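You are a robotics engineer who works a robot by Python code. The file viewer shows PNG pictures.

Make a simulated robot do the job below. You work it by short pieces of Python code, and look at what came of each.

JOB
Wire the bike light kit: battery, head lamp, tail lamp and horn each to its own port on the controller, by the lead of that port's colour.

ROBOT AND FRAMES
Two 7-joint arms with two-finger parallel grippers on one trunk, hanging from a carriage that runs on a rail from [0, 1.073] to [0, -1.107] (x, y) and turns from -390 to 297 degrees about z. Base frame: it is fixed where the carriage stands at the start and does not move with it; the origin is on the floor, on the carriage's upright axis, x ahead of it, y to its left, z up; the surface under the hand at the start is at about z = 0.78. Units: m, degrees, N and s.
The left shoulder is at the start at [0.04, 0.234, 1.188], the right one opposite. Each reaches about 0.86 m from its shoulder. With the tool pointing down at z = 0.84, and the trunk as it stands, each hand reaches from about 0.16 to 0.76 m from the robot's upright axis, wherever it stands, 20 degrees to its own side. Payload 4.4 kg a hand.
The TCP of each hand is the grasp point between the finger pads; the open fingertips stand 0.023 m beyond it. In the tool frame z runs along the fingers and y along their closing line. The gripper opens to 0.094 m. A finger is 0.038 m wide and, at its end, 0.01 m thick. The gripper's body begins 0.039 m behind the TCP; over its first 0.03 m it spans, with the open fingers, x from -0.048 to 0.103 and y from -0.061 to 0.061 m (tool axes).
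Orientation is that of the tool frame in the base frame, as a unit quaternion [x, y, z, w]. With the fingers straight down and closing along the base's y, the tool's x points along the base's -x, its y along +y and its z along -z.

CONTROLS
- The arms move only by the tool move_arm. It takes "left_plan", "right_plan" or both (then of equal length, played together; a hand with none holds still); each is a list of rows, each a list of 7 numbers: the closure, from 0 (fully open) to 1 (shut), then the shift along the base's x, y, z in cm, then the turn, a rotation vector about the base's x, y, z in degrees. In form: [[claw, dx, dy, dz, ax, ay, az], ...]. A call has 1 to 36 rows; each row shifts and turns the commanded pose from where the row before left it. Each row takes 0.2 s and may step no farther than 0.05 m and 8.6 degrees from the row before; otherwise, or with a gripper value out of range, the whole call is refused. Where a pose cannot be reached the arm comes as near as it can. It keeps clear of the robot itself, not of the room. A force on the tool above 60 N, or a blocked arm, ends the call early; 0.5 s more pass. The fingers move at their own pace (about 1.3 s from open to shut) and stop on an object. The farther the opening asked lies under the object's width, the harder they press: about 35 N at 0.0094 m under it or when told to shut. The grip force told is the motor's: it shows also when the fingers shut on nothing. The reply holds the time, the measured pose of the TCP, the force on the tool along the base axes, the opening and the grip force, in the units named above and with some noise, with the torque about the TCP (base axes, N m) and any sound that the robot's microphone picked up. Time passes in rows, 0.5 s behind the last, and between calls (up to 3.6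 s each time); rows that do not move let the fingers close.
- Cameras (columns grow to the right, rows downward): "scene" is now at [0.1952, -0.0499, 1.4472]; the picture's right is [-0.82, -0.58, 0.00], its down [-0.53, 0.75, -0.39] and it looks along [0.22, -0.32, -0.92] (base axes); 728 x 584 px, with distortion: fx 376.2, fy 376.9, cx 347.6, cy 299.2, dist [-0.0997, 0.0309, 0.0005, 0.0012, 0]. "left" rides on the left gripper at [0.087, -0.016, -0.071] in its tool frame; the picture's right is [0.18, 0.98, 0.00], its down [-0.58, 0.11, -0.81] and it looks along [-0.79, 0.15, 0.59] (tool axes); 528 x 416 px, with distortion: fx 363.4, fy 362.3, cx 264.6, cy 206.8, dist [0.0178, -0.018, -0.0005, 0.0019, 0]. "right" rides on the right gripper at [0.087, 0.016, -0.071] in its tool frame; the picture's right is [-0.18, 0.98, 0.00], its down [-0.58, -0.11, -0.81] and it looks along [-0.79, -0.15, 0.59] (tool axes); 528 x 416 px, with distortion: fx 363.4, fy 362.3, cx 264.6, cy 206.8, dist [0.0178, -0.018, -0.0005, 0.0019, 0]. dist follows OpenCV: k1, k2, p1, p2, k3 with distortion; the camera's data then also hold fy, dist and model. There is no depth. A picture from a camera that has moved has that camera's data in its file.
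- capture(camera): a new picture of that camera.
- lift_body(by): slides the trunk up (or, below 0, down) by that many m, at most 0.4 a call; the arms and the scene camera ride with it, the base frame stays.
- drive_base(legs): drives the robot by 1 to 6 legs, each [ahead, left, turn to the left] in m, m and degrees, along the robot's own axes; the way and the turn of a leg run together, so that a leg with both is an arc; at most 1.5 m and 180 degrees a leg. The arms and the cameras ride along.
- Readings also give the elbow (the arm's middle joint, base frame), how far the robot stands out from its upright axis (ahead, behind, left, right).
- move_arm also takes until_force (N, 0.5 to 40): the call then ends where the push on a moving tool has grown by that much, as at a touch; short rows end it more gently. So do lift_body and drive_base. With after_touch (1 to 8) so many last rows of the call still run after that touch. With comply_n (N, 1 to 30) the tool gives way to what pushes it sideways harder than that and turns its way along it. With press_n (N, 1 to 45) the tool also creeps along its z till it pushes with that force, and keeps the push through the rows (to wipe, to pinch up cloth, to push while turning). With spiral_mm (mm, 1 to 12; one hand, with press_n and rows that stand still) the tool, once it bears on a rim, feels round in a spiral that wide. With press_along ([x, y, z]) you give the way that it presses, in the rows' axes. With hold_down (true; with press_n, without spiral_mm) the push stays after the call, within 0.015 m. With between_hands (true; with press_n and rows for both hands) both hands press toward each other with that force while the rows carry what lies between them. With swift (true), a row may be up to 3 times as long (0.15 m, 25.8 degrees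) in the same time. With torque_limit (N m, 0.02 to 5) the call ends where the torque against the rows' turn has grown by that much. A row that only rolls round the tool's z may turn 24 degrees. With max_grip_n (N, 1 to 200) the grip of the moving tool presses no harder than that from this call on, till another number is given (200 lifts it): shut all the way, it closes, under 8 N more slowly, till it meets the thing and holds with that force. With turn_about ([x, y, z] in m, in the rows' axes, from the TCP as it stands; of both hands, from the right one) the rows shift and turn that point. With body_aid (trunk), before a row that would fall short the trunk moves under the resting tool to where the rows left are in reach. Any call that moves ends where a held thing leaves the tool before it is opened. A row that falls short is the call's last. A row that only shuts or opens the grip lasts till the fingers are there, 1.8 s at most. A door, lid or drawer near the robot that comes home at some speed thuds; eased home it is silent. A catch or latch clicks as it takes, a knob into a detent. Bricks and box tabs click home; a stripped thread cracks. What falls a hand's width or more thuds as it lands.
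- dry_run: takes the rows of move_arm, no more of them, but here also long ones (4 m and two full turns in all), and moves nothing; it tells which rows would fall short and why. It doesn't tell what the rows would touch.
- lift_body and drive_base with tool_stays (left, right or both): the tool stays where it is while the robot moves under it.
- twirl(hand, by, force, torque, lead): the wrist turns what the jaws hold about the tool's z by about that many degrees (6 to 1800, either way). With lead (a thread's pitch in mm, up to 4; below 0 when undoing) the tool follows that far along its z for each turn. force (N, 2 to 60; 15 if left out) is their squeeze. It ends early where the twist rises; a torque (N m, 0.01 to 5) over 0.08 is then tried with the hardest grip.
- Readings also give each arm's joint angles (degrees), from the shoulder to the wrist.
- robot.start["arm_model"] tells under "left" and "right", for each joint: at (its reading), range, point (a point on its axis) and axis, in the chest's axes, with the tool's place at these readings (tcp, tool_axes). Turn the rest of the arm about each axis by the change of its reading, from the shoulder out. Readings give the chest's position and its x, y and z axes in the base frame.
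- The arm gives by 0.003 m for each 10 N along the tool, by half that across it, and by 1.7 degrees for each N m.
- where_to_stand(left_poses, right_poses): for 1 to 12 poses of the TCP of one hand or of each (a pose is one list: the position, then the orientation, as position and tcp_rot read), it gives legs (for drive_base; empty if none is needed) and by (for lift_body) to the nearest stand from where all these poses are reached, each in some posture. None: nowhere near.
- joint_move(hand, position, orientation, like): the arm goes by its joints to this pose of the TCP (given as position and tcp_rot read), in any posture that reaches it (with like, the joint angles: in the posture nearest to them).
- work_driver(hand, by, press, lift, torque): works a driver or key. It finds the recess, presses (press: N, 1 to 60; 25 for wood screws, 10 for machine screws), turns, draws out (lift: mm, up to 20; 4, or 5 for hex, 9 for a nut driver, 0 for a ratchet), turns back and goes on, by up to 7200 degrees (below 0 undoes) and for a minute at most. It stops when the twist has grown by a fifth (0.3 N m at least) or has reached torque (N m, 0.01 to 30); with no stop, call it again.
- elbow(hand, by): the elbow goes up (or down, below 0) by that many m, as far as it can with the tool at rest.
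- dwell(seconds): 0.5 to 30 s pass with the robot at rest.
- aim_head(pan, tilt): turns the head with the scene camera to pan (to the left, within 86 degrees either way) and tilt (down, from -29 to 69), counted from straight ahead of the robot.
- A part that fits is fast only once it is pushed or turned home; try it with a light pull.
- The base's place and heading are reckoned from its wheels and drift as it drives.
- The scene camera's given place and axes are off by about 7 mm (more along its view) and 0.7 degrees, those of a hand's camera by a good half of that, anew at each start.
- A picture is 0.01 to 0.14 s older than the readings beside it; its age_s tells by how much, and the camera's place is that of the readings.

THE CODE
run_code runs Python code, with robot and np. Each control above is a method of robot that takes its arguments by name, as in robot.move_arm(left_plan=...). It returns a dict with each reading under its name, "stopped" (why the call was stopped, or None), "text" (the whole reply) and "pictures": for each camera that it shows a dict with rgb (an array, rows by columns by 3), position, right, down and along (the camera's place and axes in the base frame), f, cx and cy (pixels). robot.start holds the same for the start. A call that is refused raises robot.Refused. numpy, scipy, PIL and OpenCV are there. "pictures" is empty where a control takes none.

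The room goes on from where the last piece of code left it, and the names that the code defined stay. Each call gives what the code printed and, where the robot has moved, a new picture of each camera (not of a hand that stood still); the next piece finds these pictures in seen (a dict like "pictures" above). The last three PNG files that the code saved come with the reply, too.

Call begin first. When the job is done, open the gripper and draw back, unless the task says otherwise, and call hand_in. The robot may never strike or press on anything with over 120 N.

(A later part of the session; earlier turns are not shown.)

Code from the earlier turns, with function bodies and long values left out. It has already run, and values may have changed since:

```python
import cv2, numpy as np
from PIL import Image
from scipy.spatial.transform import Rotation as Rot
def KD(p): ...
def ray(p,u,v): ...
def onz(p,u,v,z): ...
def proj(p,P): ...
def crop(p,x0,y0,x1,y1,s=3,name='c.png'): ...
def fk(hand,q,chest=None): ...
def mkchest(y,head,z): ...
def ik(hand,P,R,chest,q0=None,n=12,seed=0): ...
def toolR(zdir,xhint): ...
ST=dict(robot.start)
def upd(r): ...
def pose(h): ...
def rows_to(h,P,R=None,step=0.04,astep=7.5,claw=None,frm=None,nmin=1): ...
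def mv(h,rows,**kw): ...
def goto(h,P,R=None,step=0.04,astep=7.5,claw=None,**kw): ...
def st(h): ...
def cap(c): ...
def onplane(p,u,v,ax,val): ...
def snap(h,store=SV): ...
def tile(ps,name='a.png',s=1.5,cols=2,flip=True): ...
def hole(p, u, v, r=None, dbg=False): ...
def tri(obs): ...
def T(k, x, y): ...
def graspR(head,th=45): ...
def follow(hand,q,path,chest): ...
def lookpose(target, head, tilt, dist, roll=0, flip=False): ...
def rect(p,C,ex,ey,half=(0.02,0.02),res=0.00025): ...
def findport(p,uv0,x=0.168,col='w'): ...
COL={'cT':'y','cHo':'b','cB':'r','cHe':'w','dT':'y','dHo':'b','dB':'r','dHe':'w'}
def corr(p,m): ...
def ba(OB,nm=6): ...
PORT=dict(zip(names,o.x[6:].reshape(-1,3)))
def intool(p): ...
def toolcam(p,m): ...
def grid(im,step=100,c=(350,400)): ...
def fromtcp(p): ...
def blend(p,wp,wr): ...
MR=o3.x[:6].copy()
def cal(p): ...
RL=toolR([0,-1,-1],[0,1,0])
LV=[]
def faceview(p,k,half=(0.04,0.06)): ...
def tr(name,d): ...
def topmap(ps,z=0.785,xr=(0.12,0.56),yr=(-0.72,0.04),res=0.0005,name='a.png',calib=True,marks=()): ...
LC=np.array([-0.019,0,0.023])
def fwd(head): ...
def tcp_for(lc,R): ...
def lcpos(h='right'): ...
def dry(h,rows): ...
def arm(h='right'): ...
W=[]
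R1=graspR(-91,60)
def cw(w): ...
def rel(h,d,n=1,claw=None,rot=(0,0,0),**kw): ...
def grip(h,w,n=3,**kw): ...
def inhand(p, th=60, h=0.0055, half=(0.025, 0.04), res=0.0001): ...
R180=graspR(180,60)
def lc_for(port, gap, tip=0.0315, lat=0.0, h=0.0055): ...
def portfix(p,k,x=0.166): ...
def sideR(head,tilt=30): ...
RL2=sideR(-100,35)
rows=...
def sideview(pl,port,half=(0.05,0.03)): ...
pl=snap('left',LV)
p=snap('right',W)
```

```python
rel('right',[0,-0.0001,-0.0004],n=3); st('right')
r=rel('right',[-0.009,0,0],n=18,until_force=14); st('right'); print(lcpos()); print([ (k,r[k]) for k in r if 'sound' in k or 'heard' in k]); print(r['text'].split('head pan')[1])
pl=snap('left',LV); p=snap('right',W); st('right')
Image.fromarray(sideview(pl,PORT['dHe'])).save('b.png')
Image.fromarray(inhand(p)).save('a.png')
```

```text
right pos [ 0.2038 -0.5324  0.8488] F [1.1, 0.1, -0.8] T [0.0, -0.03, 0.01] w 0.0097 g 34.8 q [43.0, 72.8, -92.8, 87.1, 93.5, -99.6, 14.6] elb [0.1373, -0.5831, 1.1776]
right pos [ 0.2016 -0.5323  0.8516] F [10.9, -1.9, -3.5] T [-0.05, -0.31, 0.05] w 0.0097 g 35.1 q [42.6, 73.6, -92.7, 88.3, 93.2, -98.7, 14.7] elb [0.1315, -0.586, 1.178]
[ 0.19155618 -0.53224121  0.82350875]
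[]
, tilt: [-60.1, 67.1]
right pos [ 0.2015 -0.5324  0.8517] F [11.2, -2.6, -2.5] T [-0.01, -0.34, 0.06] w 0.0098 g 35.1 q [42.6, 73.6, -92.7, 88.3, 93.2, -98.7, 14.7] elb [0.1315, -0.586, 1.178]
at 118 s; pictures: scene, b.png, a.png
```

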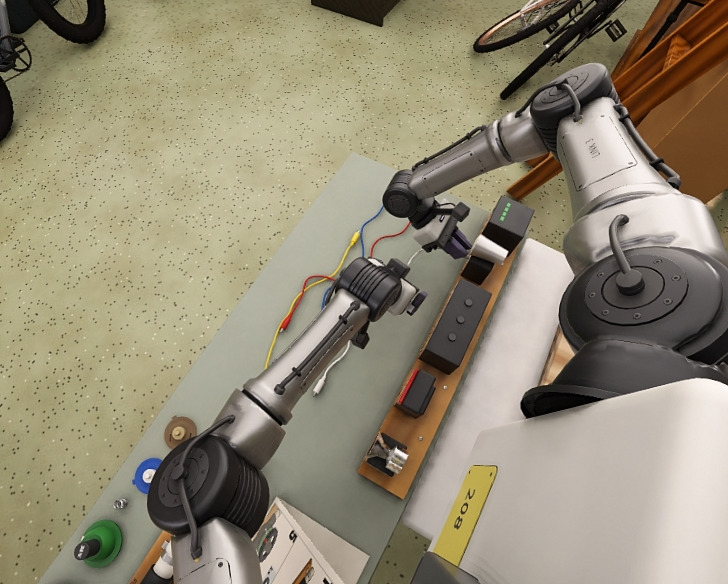

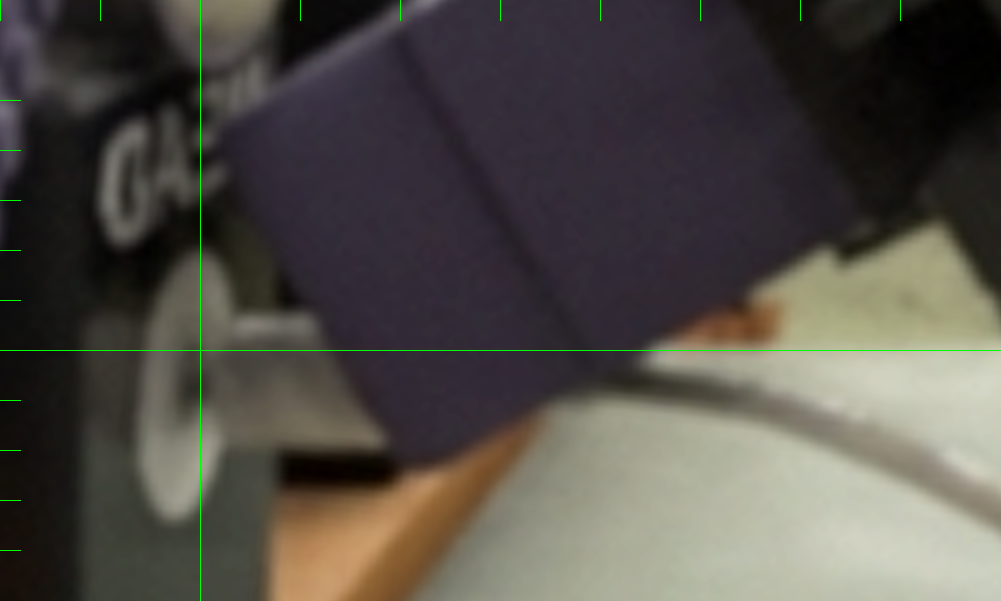

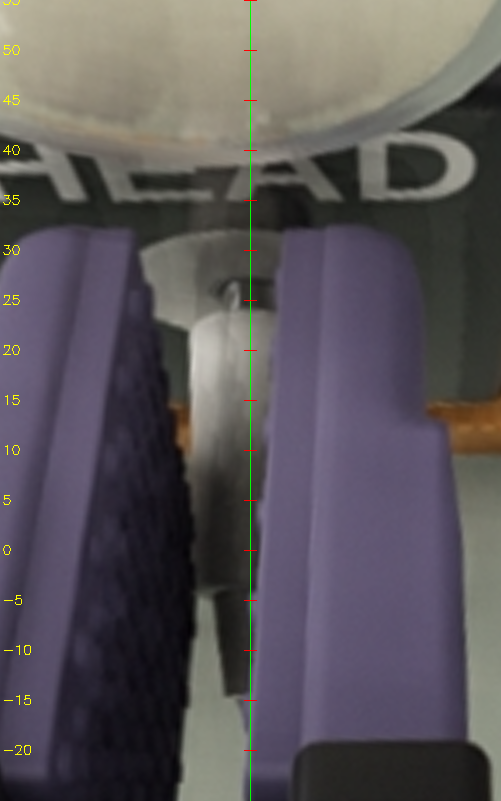

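```python
def extra(r): 
    t=r['text'].split('head pan')[1].split('\n')[1:]; return [l for l in t if l.strip()]+[l for l in r['text'].split('\n') if 'sound' in l or 'hear' in l]
for i in range(3):
    r=rel('right',[-0.002,0,0],n=4,until_force=10); print(lcpos().round(4),ST['right_ft_force'],ST['right_torque'],ST['right_width'],extra(r))
    if ST['right_ft_force'][0]>22: break
pl=snap('left',LV); p=snap('right',W); st('right')
Image.fromarray(sideview(pl,PORT['dHe'])).save('b.png')
Image.fromarray(inhand(p)).save('a.png')
```

```text
[ 0.1881 -0.5329  0.8222] [8.0, -0.7, -2.8] [-0.04, -0.23, 0.04] 0.0098 ['heard: snap', 'heard: snap']
[ 0.1876 -0.5329  0.8223] [10.4, 0.7, 0.7] [0.06, -0.17, 0.06] 0.0098 []
[ 0.1876 -0.5329  0.8223] [11.9, -1.1, -0.8] [-0.04, -0.25, 0.07] 0.0098 []
right pos [ 0.1977 -0.533   0.8504] F [12.1, -0.2, 0.5] T [-0.02, -0.22, 0.1] w 0.0097 g 34.9 q [42.2, 74.0, -92.7, 88.8, 93.2, -98.4, 14.8] elb [0.1272, -0.5857, 1.1792]
at 122 s; pictures: scene, right, b.png, a.png
```

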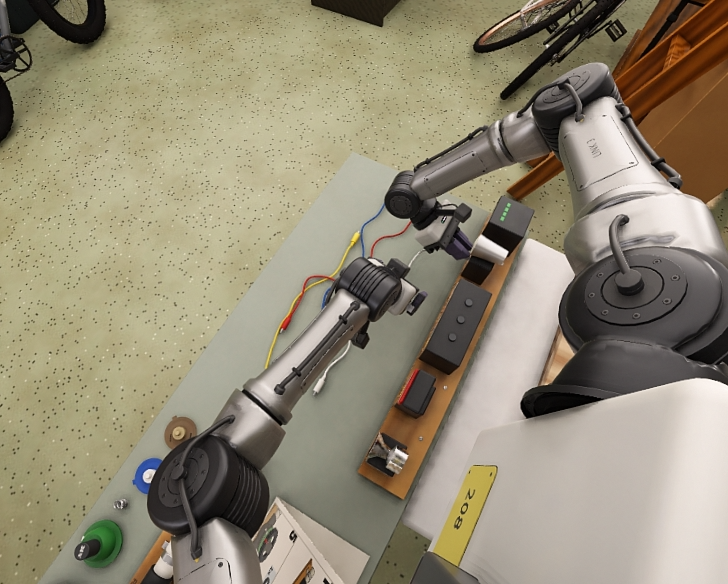

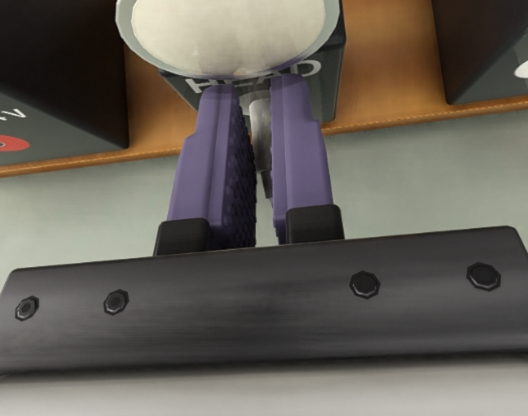

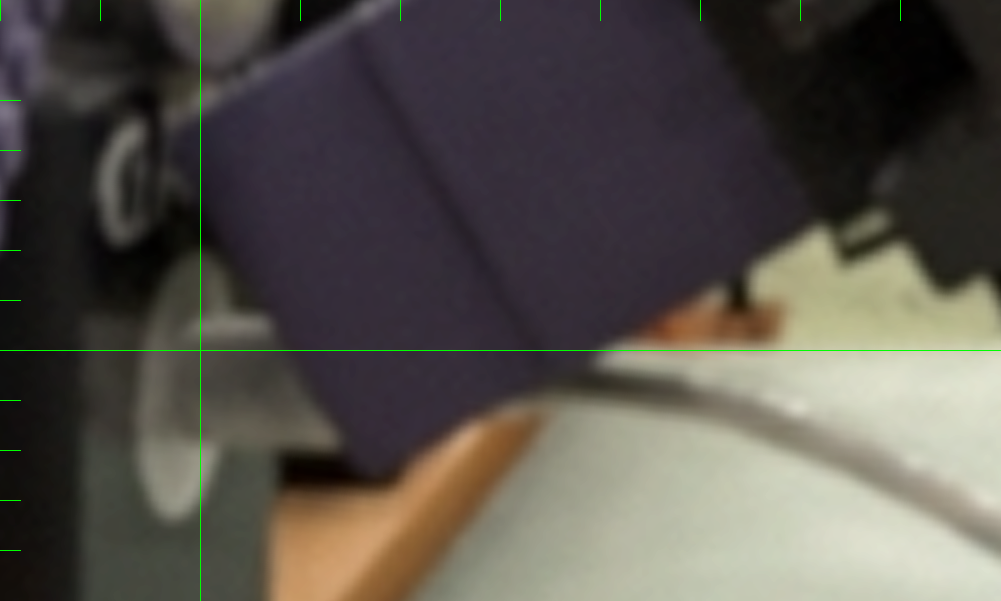

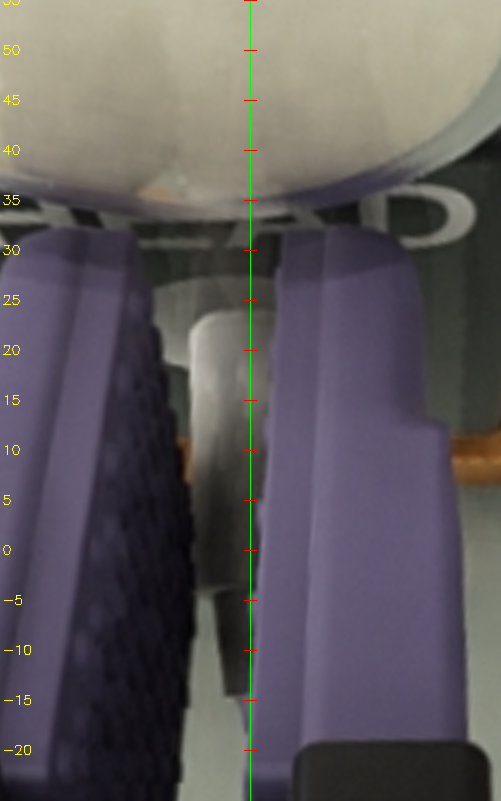

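```python
def force(h='right',s=0.6):
    upd(robot.dwell(seconds=s)); return np.array(ST[h+'_ft_force'])
def unload(target=-2.0,h='right'):
    for i in range(12):
        F=force(h); print('  F',F,lcpos(h).round(4))
        if F[0]<target+0.7: break
        d=np.clip((F[0]-target)*0.0005,0.001,0.004)
        r=rel(h,[d,0,0],n=2); 
        if extra(r): print(extra(r))
unload()
p=snap('right',W); Image.fromarray(inhand(p)).save('a.png')
```

```text
F [11.5 -0.5 -0.5] [ 0.1877 -0.5329  0.8223]
  F [ 7.2 -1.7  0.7] [ 0.1876 -0.5328  0.8222]
  F [ 2.5 -1.3  2.3] [ 0.1876 -0.5329  0.8219]
  F [-0.8 -1.2  0.5] [ 0.187  -0.5332  0.8214]
  F [-1.9  0.4  0. ] [ 0.187  -0.5331  0.8214]
at 128 s; pictures: scene, a.png
```

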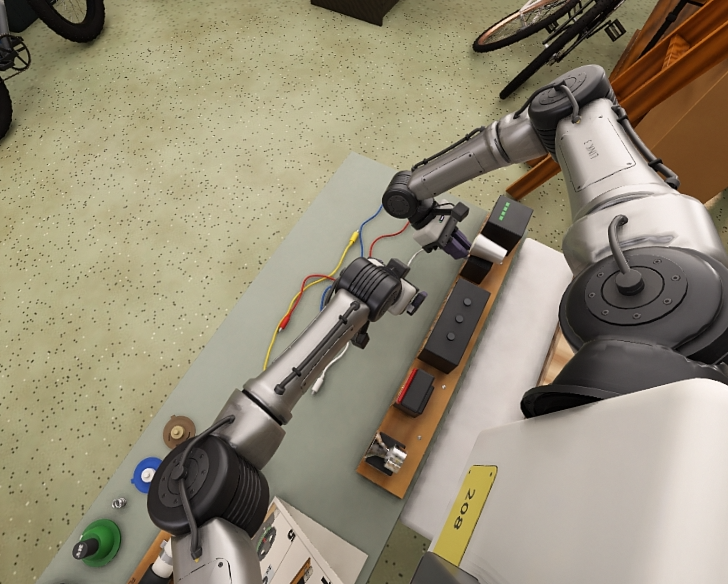

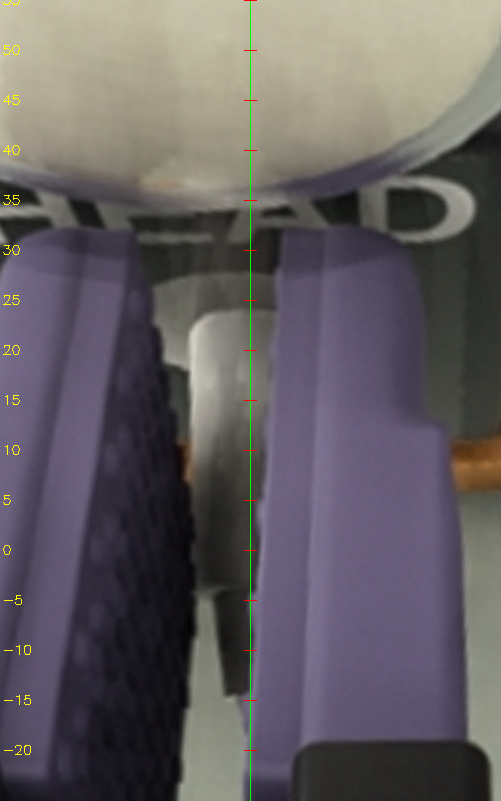

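```python
def release(h='right',w=0.022):
    grip(h,w,n=2); 
    rel(h,[0.022,0,0.012],n=4,until_force=5)
    rel(h,[0.02,0,0.03],n=4,until_force=5)
release(); p=snap('right',W); st('right'); pl=snap('left',LV)
Image.fromarray(sideview(pl,PORT['dHe'])).save('b.png')
rel('left',[0.06,0.05,0.1],n=5)
goto('left',np.array([0.55,0.08,1.17]),RL); arm('left')
goto('right',tcp_for([0.30,-0.52,0.95],R180),R180)
sc=cap('scene'); _=topmap([sc])
```

```text
right pos [ 0.2412 -0.5325  0.8917] F [-0.2, 0.2, -0.1] T [0.02, 0.0, 0.01] w 0.0221 g 0.0 q [47.3, 73.2, -89.3, 87.6, 94.6, -107.7, 15.1] elb [0.1422, -0.5835, 1.1883]
goto err 0.0033 0.4 []
left q [73.6, 36.8, -65.3, 97.0, 103.9, -68.0, -35.7] elbow [0.348 0.435 1.202] wrist [0.55  0.192 1.285]
at 139 s; pictures: scene, right, left, b.png, a.png
```

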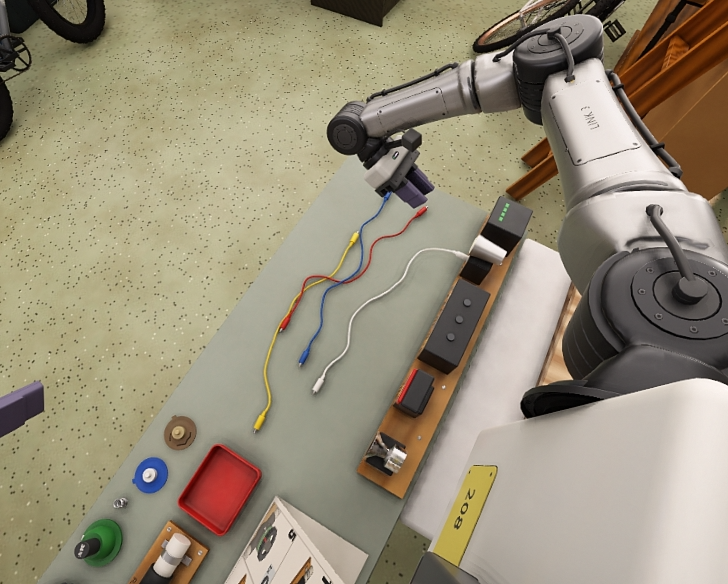

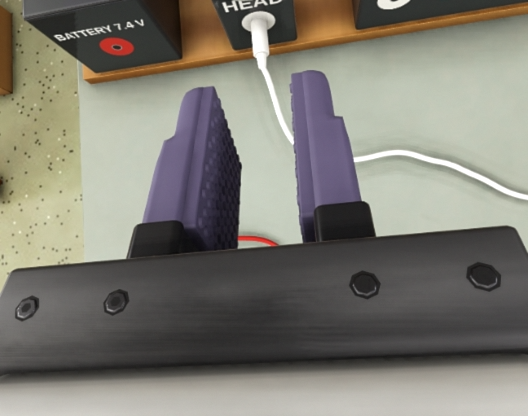

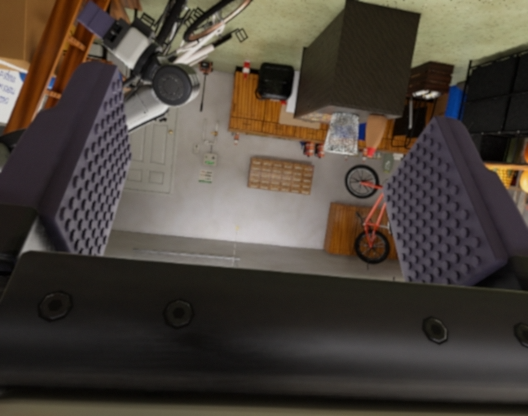

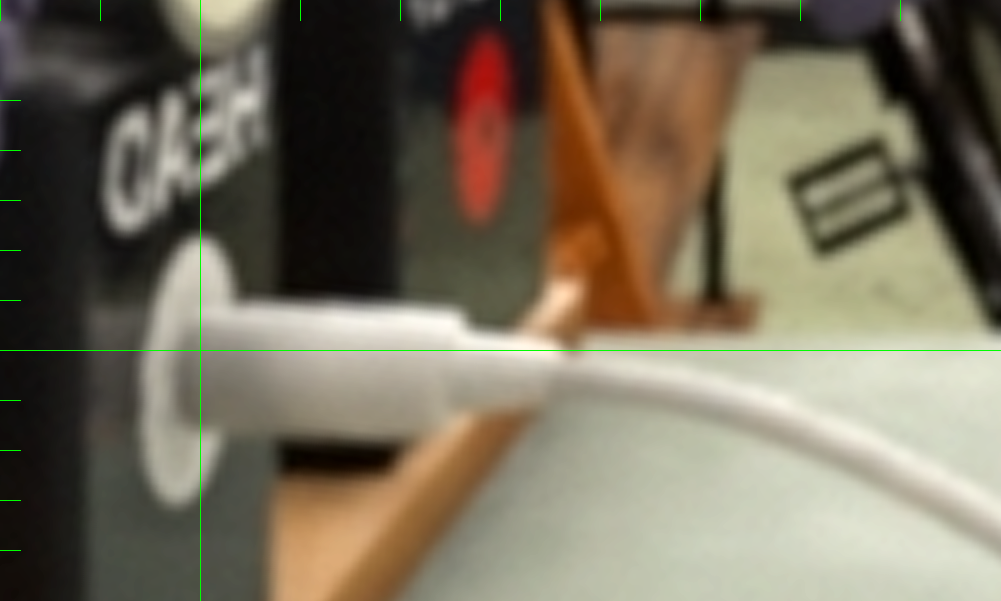

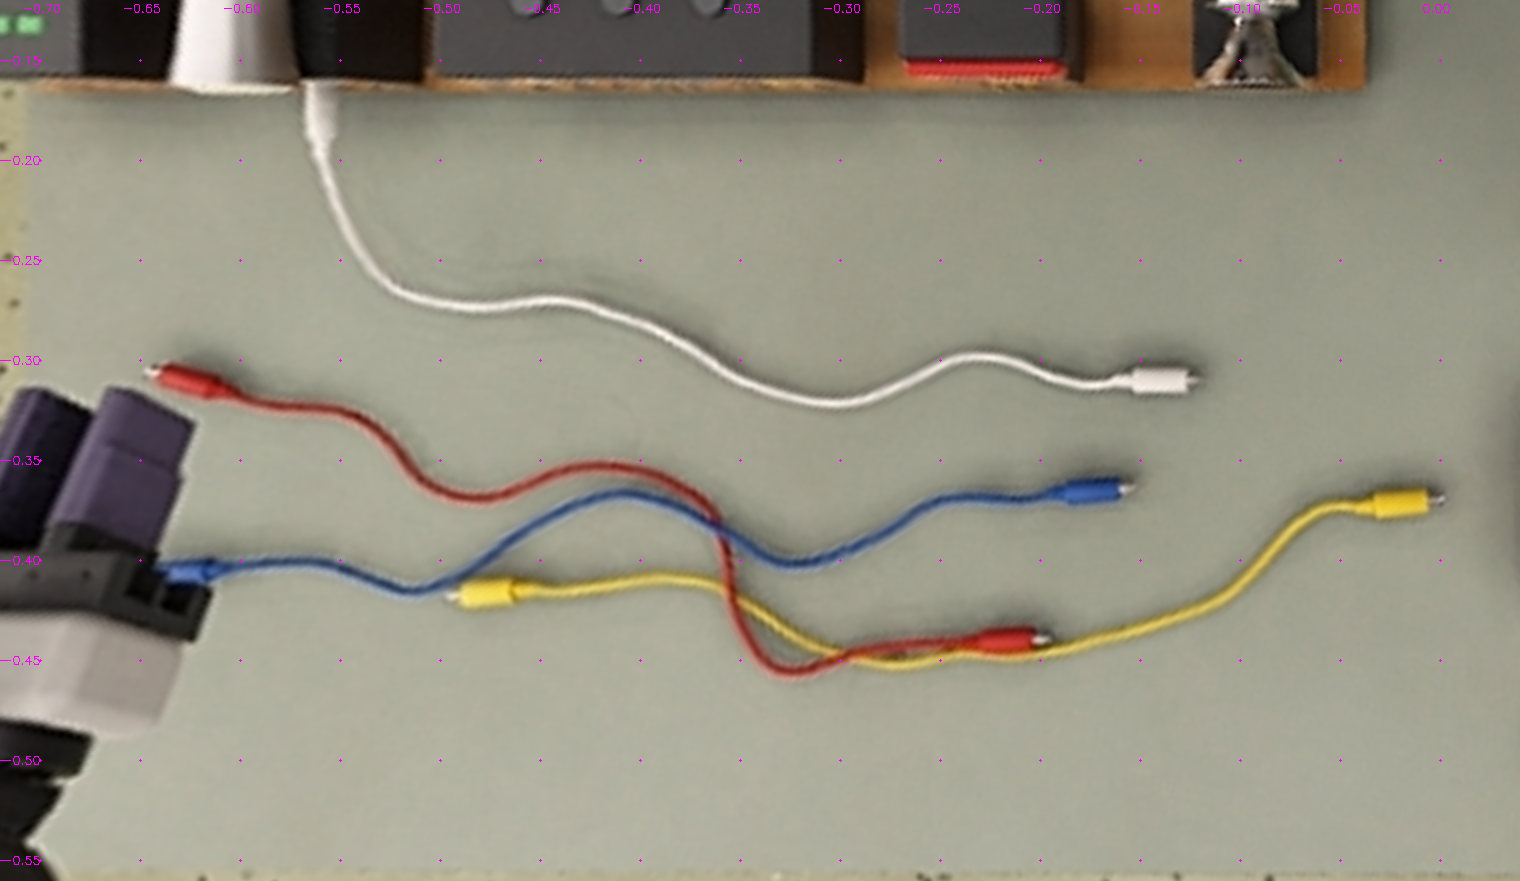

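```python
from scipy.optimize import minimize
ZT=0.7805; ZA=ZT+0.006
def colprob(im,col):
    f=im.astype(np.float32); r,g,b=f[...,0],f[...,1],f[...,2]; m=f.max(2)+10
    if col=='r': s=((r-np.maximum(g,b))/m-0.12)/0.25
    elif col=='b': s=((b-r)/m-0.2)/0.2*((g>r+5))
    elif col=='y': s=((np.minimum(r,g)-b)/m-0.22)/0.2
    else:
        bg=np.percentile(b,50); s=(b-bg-12)/25
    return np.clip(s,0,1)
def plugmask(q,face,head,C,half,res,z,pitch=0):
    f=fwd(head); s=np.array([-f[1],f[0],0]); u=np.array([0,0,1.]); a=np.linspace(0,2*np.pi,24,endpoint=False)
    n=int(round(2*half/res))+1; m=np.zeros((n,n),np.uint8); o=q['position']; F=np.array([face[0],face[1],z])
    for segs in ([(0,0.0052),(-0.001,0.006),(-0.026,0.006),(-0.027,0.0052)],[(-0.027,0.004),(-0.038,0.003)]):
        P=np.concatenate([F+f*d+r*(np.cos(a)[:,None]*s+np.sin(a)[:,None]*u) for d,r in segs])
        P=o+(P-o)*((z-o[2])/(P[:,2]-o[2]))[:,None]
        px=np.stack([(P[:,1]-C[1]+half)/res,(P[:,0]-C[0]+half)/res],1)
        cv2.fillConvexPoly(m,cv2.convexHull(np.round(px*16).astype(np.int32)),255,cv2.LINE_AA,4)
    return m.astype(np.float32)/255
def findplug(p,face,head,col,z=None,name='a.png',search=0.012):
    z=z or ZA; q=cal(p) if p.get('hand')=='right' else p
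    half=0.04; res=0.0002; C=np.array([face[0],face[1],z])-fwd(head)*0.013
    im,uv=rect(q,C,[0,1,0],[1,0,0],(half,half),res); pr=cv2.GaussianBlur(colprob(im,col),(0,0),1.0)*2-1
    best=None; n=pr.shape[0]; k=int(search/res)
    for dh in range(-30,31,5):
        t=plugmask(q,C+fwd(head+dh)*0.013,head+dh,C,half,res,z)[k:n-k,k:n-k]
        m=cv2.matchTemplate(pr.astype(np.float32),t,cv2.TM_CCORR); j,i=np.unravel_index(m.argmax(),m.shape)
        if best is None or m.max()>best[0]: best=(m.max(),(C+fwd(head+dh)*0.013)[:2]+np.array([j-k,i-k])*res,head+dh)
    x0=np.r_[best[1]*1000,best[2]/4]
    tgt=(pr+1)/2
    def cost(x): return ((cv2.GaussianBlur(plugmask(q,x[:2]/1000,x[2]*4,C,half,res,z),(0,0),2)-tgt)**2).sum()
    o=minimize(cost,x0,method='Nelder-Mead',options=dict(initial_simplex=np.vstack([x0,x0+np.eye(3)*0.6]),xatol=0.02,fatol=0.5))
    face=o.x[:2]/1000; head=o.x[2]*4; m=plugmask(q,face,head,C,half,res,z); sc=(m*tgt).sum()/m.sum()
    im=im.copy(); cs,_=cv2.findContours((m>0.5).astype(np.uint8),cv2.RETR_EXTERNAL,cv2.CHAIN_APPROX_NONE); cv2.drawContours(im,cs,-1,(255,0,255),1)
    if name: Image.fromarray(cv2.resize(im,None,fx=1.5,fy=1.5)).save(name)
    print('plug face',face.round(4),'head',round(head,1),'fill',round(float(sc),2))
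    return face,head,sc
_=findplug(W[0],(0.217,-0.575),-90,'w',name=None); _=findplug(W[1],(0.217,-0.575),-90,'w',name='b.png')
def lc_at(face,head,z,back=0.0215): return np.array([face[0],face[1],z])-fwd(head)*back
def path(h,wps,**kw):
    rows=[]; frm=pose(h)
    for P,R in wps: rows+=rows_to(h,P,R,frm=frm,**kw); frm=(np.array(P),R)
    return rows
def drypath(h,rows):
    # merge rows so that a long path fits one dry run
    if len(rows)>36:
        k=int(np.ceil(len(rows)/36)); out=[]
        for i in range(0,len(rows),k):
            a=np.array(rows[i:i+k]); R=Rot.identity()
            for b in a: R=Rot.from_rotvec(b[4:],degrees=True)*R
            out.append([a[-1,0],*a[:,1:4].sum(0),*R.as_rotvec(degrees=True)])
        rows=out
    return dry(h,rows)
face,head=np.array([0.315,-0.127]),90
Rg=graspR(head,60)
wps=[(tcp_for([0.31,-0.30,0.92],graspR(140,60)),graspR(140,60)),(tcp_for(lc_at(face,head,0.86),Rg),Rg)]
rows=path('right',wps,claw=cw(0.04)); print(drypath('right',rows+[[0.5,0,0,-8,0,0,0]]))
out=follow('right',np.array(ST['right_joint angles']),wps+[(wps[-1][0]-[0,0,0.08],Rg)],mkchest(0,0,1.28))
for a in out: print(round(a[0],2),a[1].round(),a[2].round(2))
```

```text
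plug face [ 0.2171 -0.5752] head -89.6 fill 0.84
plug face [ 0.2178 -0.5755] head -90.5 fill 0.86
every row is in reach
0.01 [ 59.  66. -93. 103. 129. -83.  62.] [ 0.19 -0.56  1.19]
0.0 [ 47.  62. -97. 117. 124. -20.  92.] [ 0.19 -0.55  1.14]
0.0 [ 32.  55. -86. 104. 129. -24.  79.] [ 0.17 -0.52  1.08]
at 139 s; pictures: scene, b.png
```

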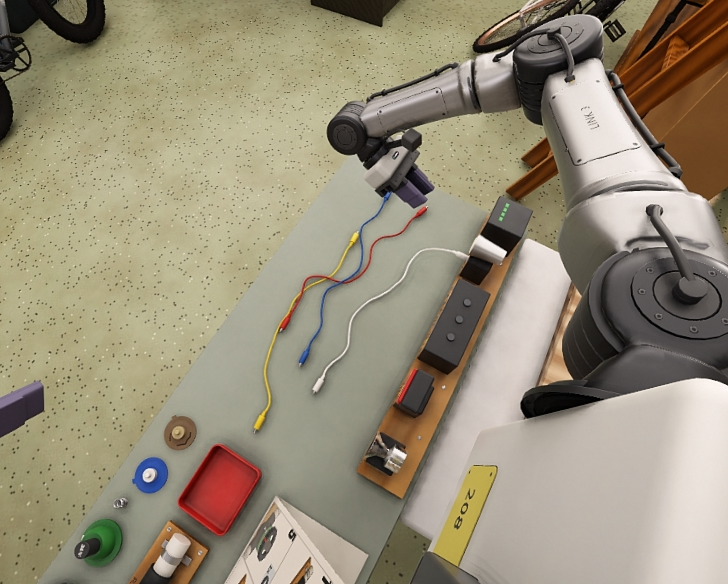

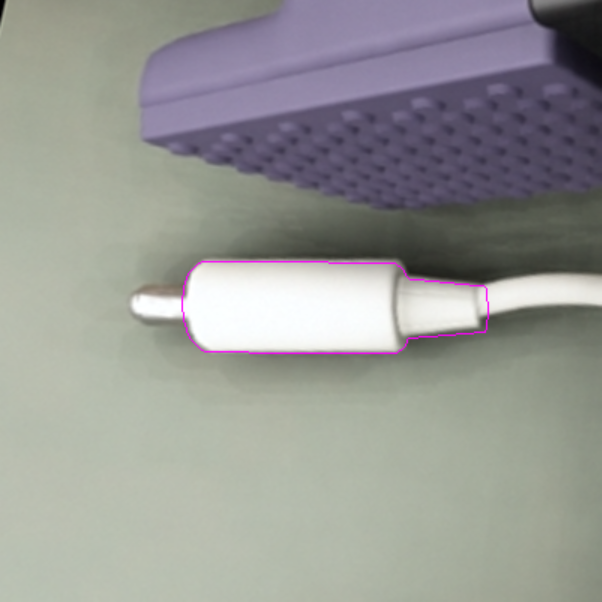

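```python
mv('right',rows); arm(); p=snap('right',W); face,head,sc=findplug(p,face,head,'w')
```

```text
right q [53.4, 61.0, -105.3, 117.1, 133.8, -16.8, 84.4] elbow [ 0.202 -0.547  1.151] wrist [ 0.313 -0.3    0.969]
plug face [ 0.3123 -0.13  ] head 90.5 fill 0.85
at 143 s; pictures: scene, right, a.png
```

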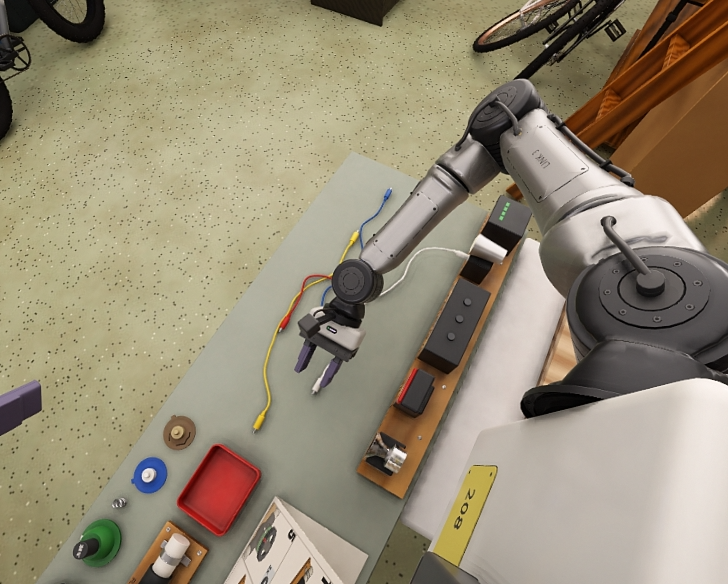

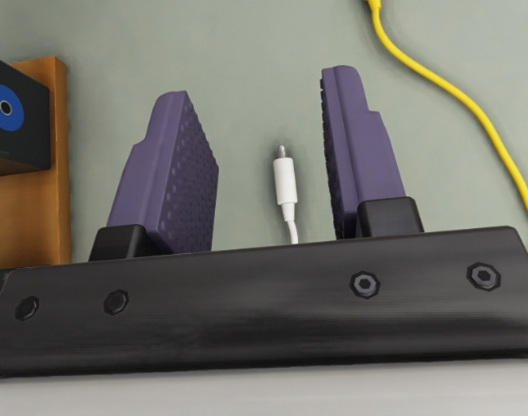

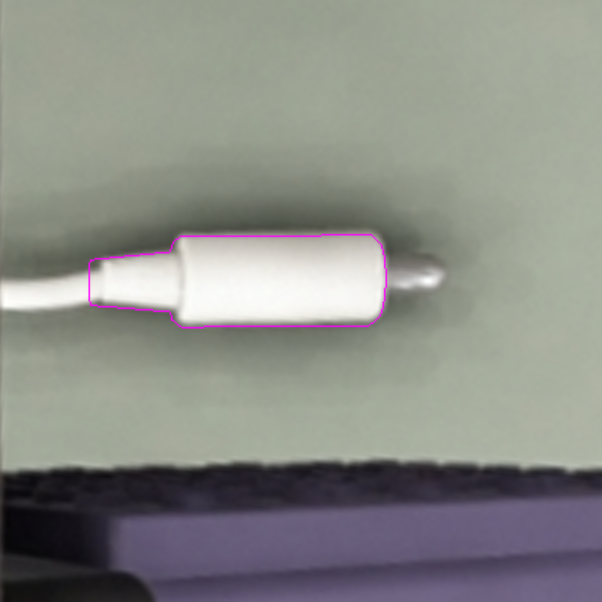

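```python
def relplug(col,face,head,name='a.png'):
    p=snap('right',W); q=corr(fromtcp(p),MR); q['hand']=None
    lc=lcpos(); f2,h2,sc=findplug(q,face,head,col,z=lc[2]+0.0055,name=name,search=0.006)
    P,R=pose('right'); hh=np.degrees(np.arctan2(R[1,2],R[0,2])); f=fwd(hh); s=np.array([-f[1],f[0],0]); d=np.r_[f2,0]-lc
    dh=(h2-hh+180)%360-180
    print('in hand: ahead %.1f mm, left %.1f mm, turn %.1f'%(d@f*1000,d@s*1000,dh)); return d@f,d@s,dh,f,s
def descend(face,head,col,w=0.03):
    Rg=graspR(head,60)
    goto('right',tcp_for(lc_at(face,head,0.81),Rg),Rg,step=0.015,claw=cw(w))
    r=goto('right',tcp_for(lc_at(face,head,0.789),Rg),Rg,step=0.005,until_force=4); print(lcpos().round(4))
    r=rel('right',[0,0,-0.015],n=15,until_force=2.5); print('touch at',lcpos().round(4),ST['right_ft_force'],ST['right_torque']); arm()
    return relplug(col,face,head)
a,l,dh,f,s=descend(face,head,'w')
```

```text
[ 0.3112 -0.1499  0.7904]
STOPPED stopped in row 11 (right hand): the force on the tool changed by as much as was asked; the commanded pose now lies on the row's line, as far along as the tool got
touch at [ 0.3134 -0.148   0.7806] [-0.4, 0.5, 0.0] [0.0, -0.01, 0.0]
right q [40.3, 54.9, -97.0, 103.8, 139.7, -21.0, 70.9] elbow [ 0.193 -0.522  1.096] wrist [ 0.315 -0.299  0.891]
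plug face [ 0.3105 -0.1277] head 91.4 fill 0.89
in hand: ahead 20.3 mm, left 2.7 mm, turn 0.8
at 148 s; pictures: scene, right, a.png
```

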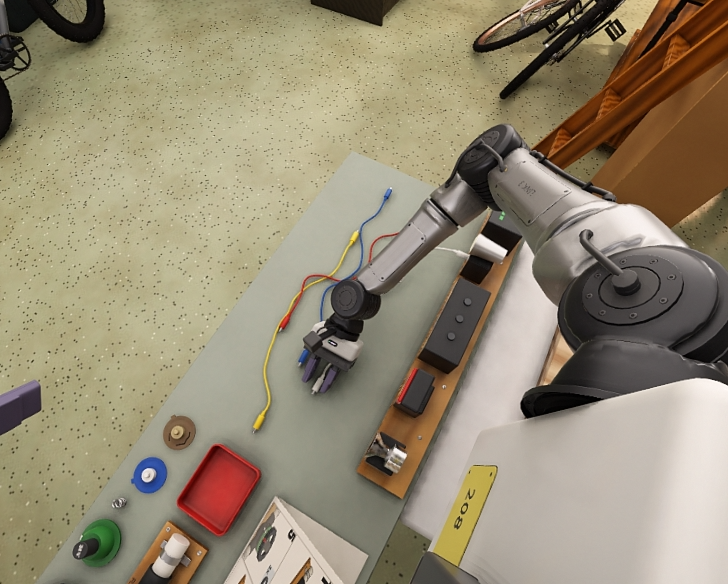

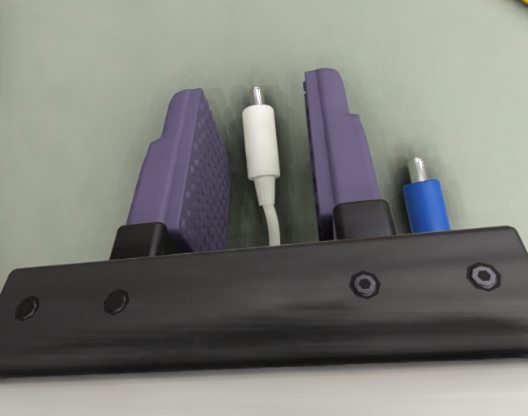

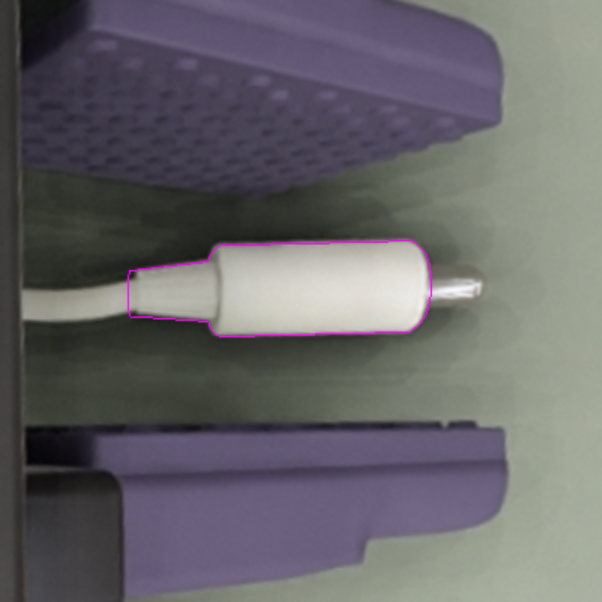

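```python
def centre(face,head,col,cur,target=0.0223):
    a,l,dh,f,s=cur
    for i in range(3):
        if abs(a-target)<0.0007 and abs(l)<0.0012 and abs(dh)<4: break
        rel('right',f*(a-target)+s*l+[0,0,0.0002 if i==0 else 0],n=2,rot=(0,0,dh if abs(dh)>2 else 0))
        a,l,dh,f,s=relplug(col,face,head)
    return a,l,dh,f,s
def take():
    grip('right',0,n=3); p=snap('right',W); st('right')
    rel('right',[0,0,0.02],n=4); p2=snap('right',W); st('right')
    Image.fromarray(np.hstack([inhand(p),inhand(p2)])).save('b.png')
centre(face,head,'w',(a,l,dh,f,s)); print(lcpos(),ST['right_ft_force']); take()
```

```text
plug face [ 0.31   -0.1283] head 91.3 fill 0.88
in hand: ahead 22.7 mm, left 0.1 mm, turn 0.7
[ 0.31032085 -0.15098728  0.78077022] [-0.9, 0.0, -0.6]
right pos [ 0.3105 -0.1611  0.8088] F [0.4, 0.1, 0.6] T [-0.05, 0.04, 0.01] w 0.0106 g 34.5 q [40.1, 55.5, -96.9, 104.2, 139.6, -21.1, 70.7] elb [0.1899, -0.5259, 1.0988]
right pos [ 0.3108 -0.1644  0.8285] F [0.7, 0.2, -0.9] T [-0.02, -0.01, -0.01] w 0.0106 g 34.8 q [42.8, 57.2, -98.7, 107.6, 138.1, -20.1, 73.7] elb [0.194, -0.5323, 1.1089]
at 153 s; pictures: scene, right, a.png, b.png
```

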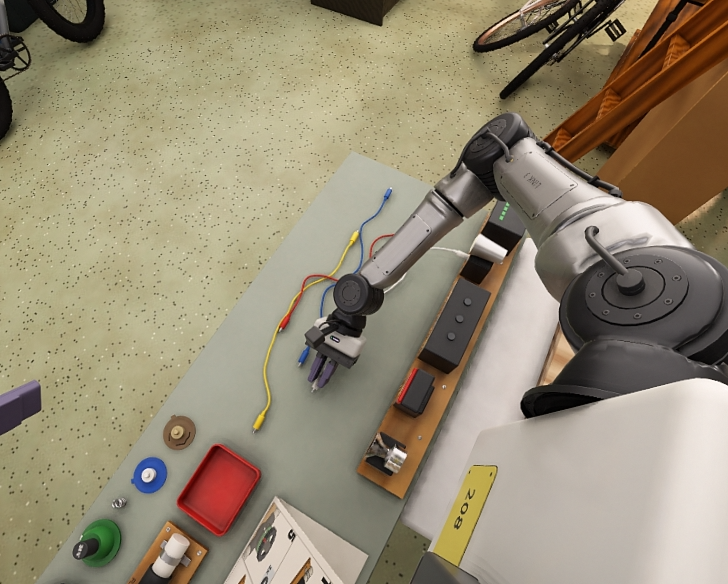

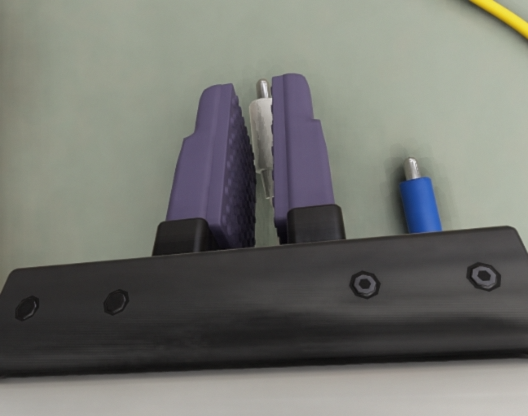

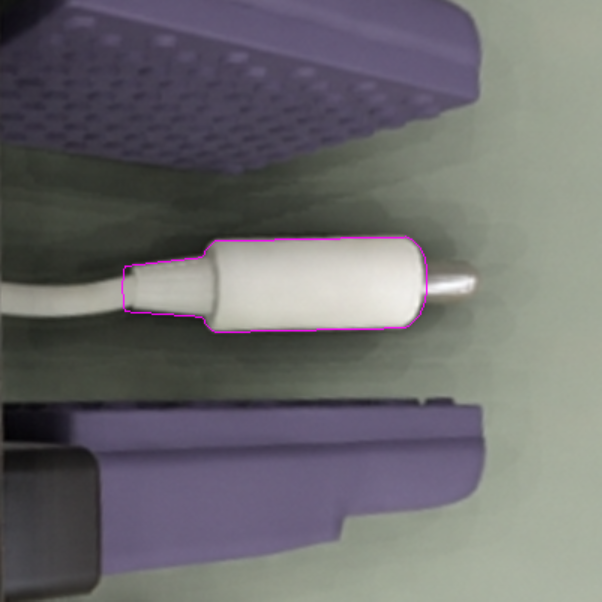

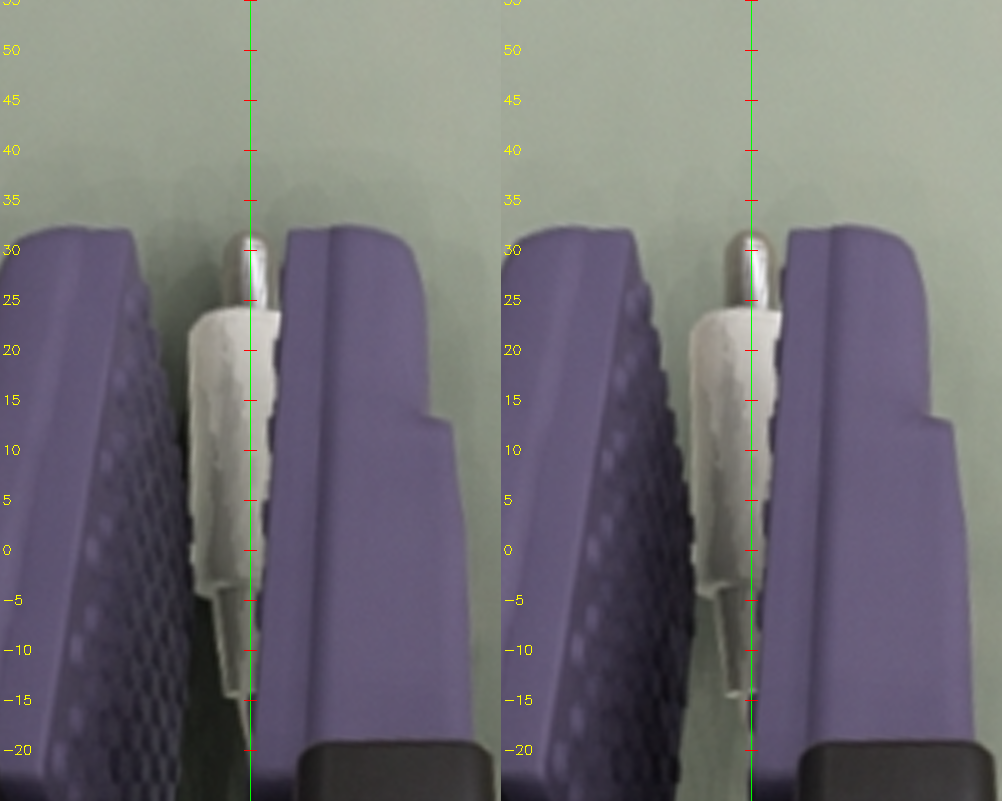

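```python
def wp(lc,head): R=graspR(head,60); return (tcp_for(lc,R),R)
def run(wps,**kw):
    rows=path('right',wps,step=kw.pop('step',0.015),astep=kw.pop('astep',5),claw=kw.pop('claw',None)); t=drypath('right',rows)
    if 'every row' not in t: print('NOT RUN:',t); return None
    r=mv('right',rows,**kw); arm(); print(lcpos().round(4),ST['right_ft_force'],ST['right_width'],extra(r)); return r
run([wp([0.28,-0.21,0.85],120),wp([0.25,-0.30,0.86],170),wp([0.24,-0.42,0.85],180)])
run([wp(lc_for(PORT['cHe'],0.018),180)],step=0.008)
def portrel(k,p=None):
    # port in the hand's frame: sideways offset, and where it shows on the plug's plane
    p=p or snap('right',W); c,s,X,uv=portfix(p,k); t=np.radians(60); f=np.array([np.cos(t),0,np.sin(t)]); u=np.array([np.sin(t),0,-np.cos(t)])
    o,d=ray(toolcam(p,MR),*c); O=LC+u*0.0055; Y=o+d*((O-o)@u)/(d@u)-O
    q=cal(p); lcb=q['position']+np.stack([q['right'],q['down'],q['along']],1)@(np.stack([toolcam(p,MR)[a] for a in('right','down','along')])@(LC-toolcam(p,MR)['position']))
    print('port ahead %.1f side %.1f mm (match %.2f); port seen at'%(Y@f*1000,Y[1]*1000,s),X.round(4),'lc',lcb.round(4))
    Image.fromarray(inhand(p,half=(0.025,0.05))).save('a.png')
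    return Y@f,Y[1],lcb
portrel('cHe')
```

```text
right q [63.3, 63.9, -112.0, 96.9, 105.0, -96.6, 31.0] elbow [ 0.205 -0.559  1.186] wrist [ 0.39  -0.418  0.956]
[ 0.2384 -0.4183  0.8472] [0.0, 0.4, -0.1] 0.0106 []
right q [60.1, 65.1, -112.9, 95.9, 102.7, -93.2, 28.5] elbow [ 0.193 -0.563  1.18 ] wrist [ 0.365 -0.434  0.934]
[ 0.2165 -0.432   0.8247] [-0.3, 0.4, 0.6] 0.0106 []
port ahead 49.5 side 0.1 mm (match 0.98); port seen at [ 0.166  -0.4323  0.8285] lc [ 0.2164 -0.4323  0.8245]
at 161 s; pictures: scene, right, a.png
```

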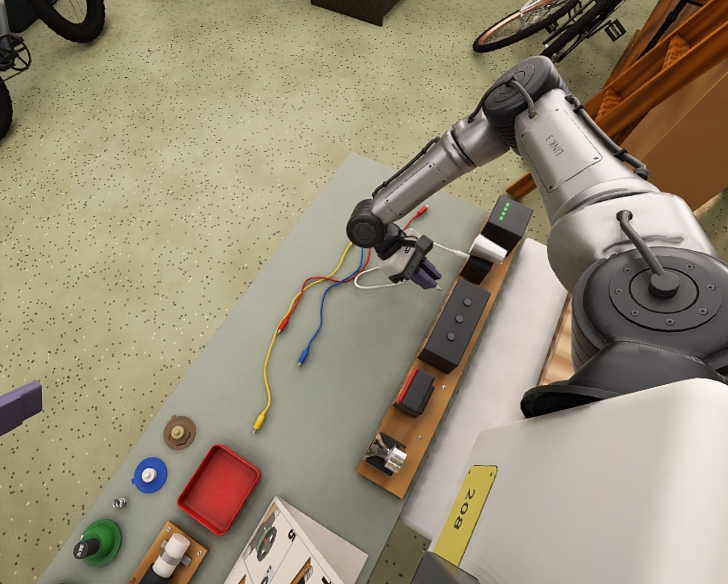

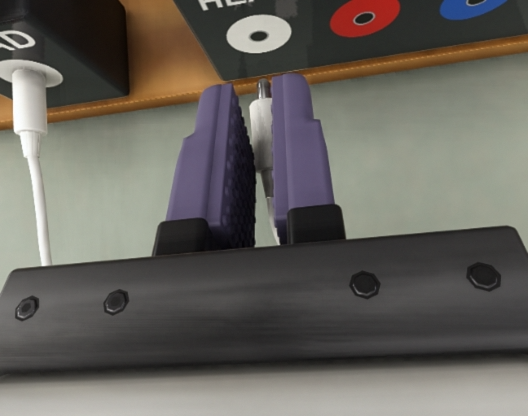

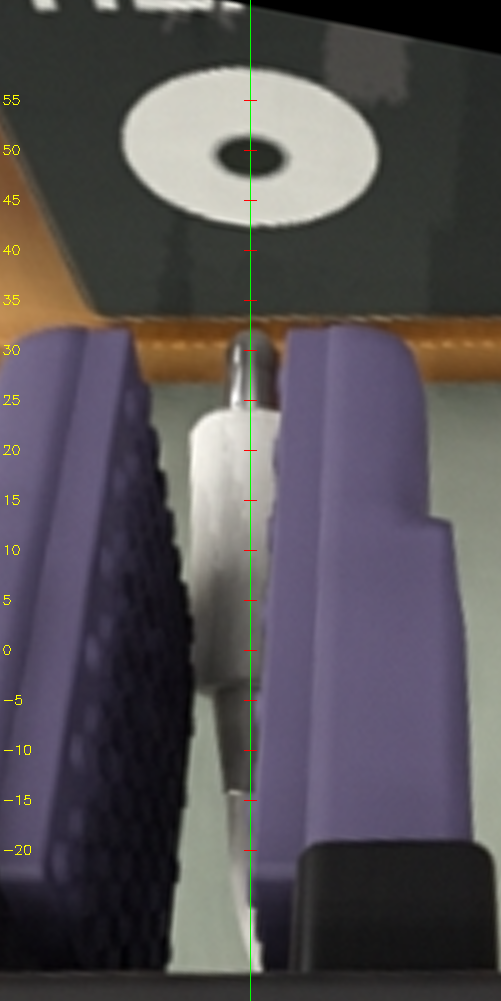

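```python
ZIN=0.8223
def align(k,gap=0.004,side=0.0,cur=None):
    a,l,lcb=cur or portrel(k)
    for i in range(4):
        d=np.array([min(0,0.166+0.0315+gap-lcb[0]) if i==0 else 0,l-side,ZIN-lcb[2]])
        if i>0 and abs(d[1])<0.0006 and abs(d[2])<0.0009: break
        if i>0: d*=0.8
        rel('right',d,n=max(2,int(abs(d[0])/0.004)),until_force=4)
        a,l,lcb=portrel(k)
align('cHe')
r=rel('right',[-0.016,0,0],n=20,until_force=6); st('right'); print(lcpos(),extra(r))
p=snap('right',W); Image.fromarray(inhand(p)).save('b.png')
```

```text
port ahead 49.5 side 0.1 mm (match 0.98); port seen at [ 0.166  -0.4323  0.8285] lc [ 0.2163 -0.4323  0.8245]
port ahead 37.2 side 0.4 mm (match 0.94); port seen at [ 0.166  -0.4324  0.8302] lc [ 0.2019 -0.4331  0.8223]
STOPPED stopped in row 19 (right hand): the force on the tool changed by as much as was asked; the commanded pose now lies on the row's line, as far along as the tool got
right pos [ 0.2025 -0.4328  0.8517] F [2.9, -0.9, -0.6] T [-0.01, -0.09, 0.04] w 0.0106 g 35.7 q [58.6, 67.3, -113.1, 99.3, 100.9, -91.3, 29.6] elb [0.1803, -0.5679, 1.1842]
[ 0.19228205 -0.4326034   0.82367225] ["stopped in row 19 (right hand): the force on the tool changed by as much as was asked; the commanded pose now lies on the row's line, as far along as the tool got"]
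at 167 s; pictures: scene, right, a.png, b.png
```

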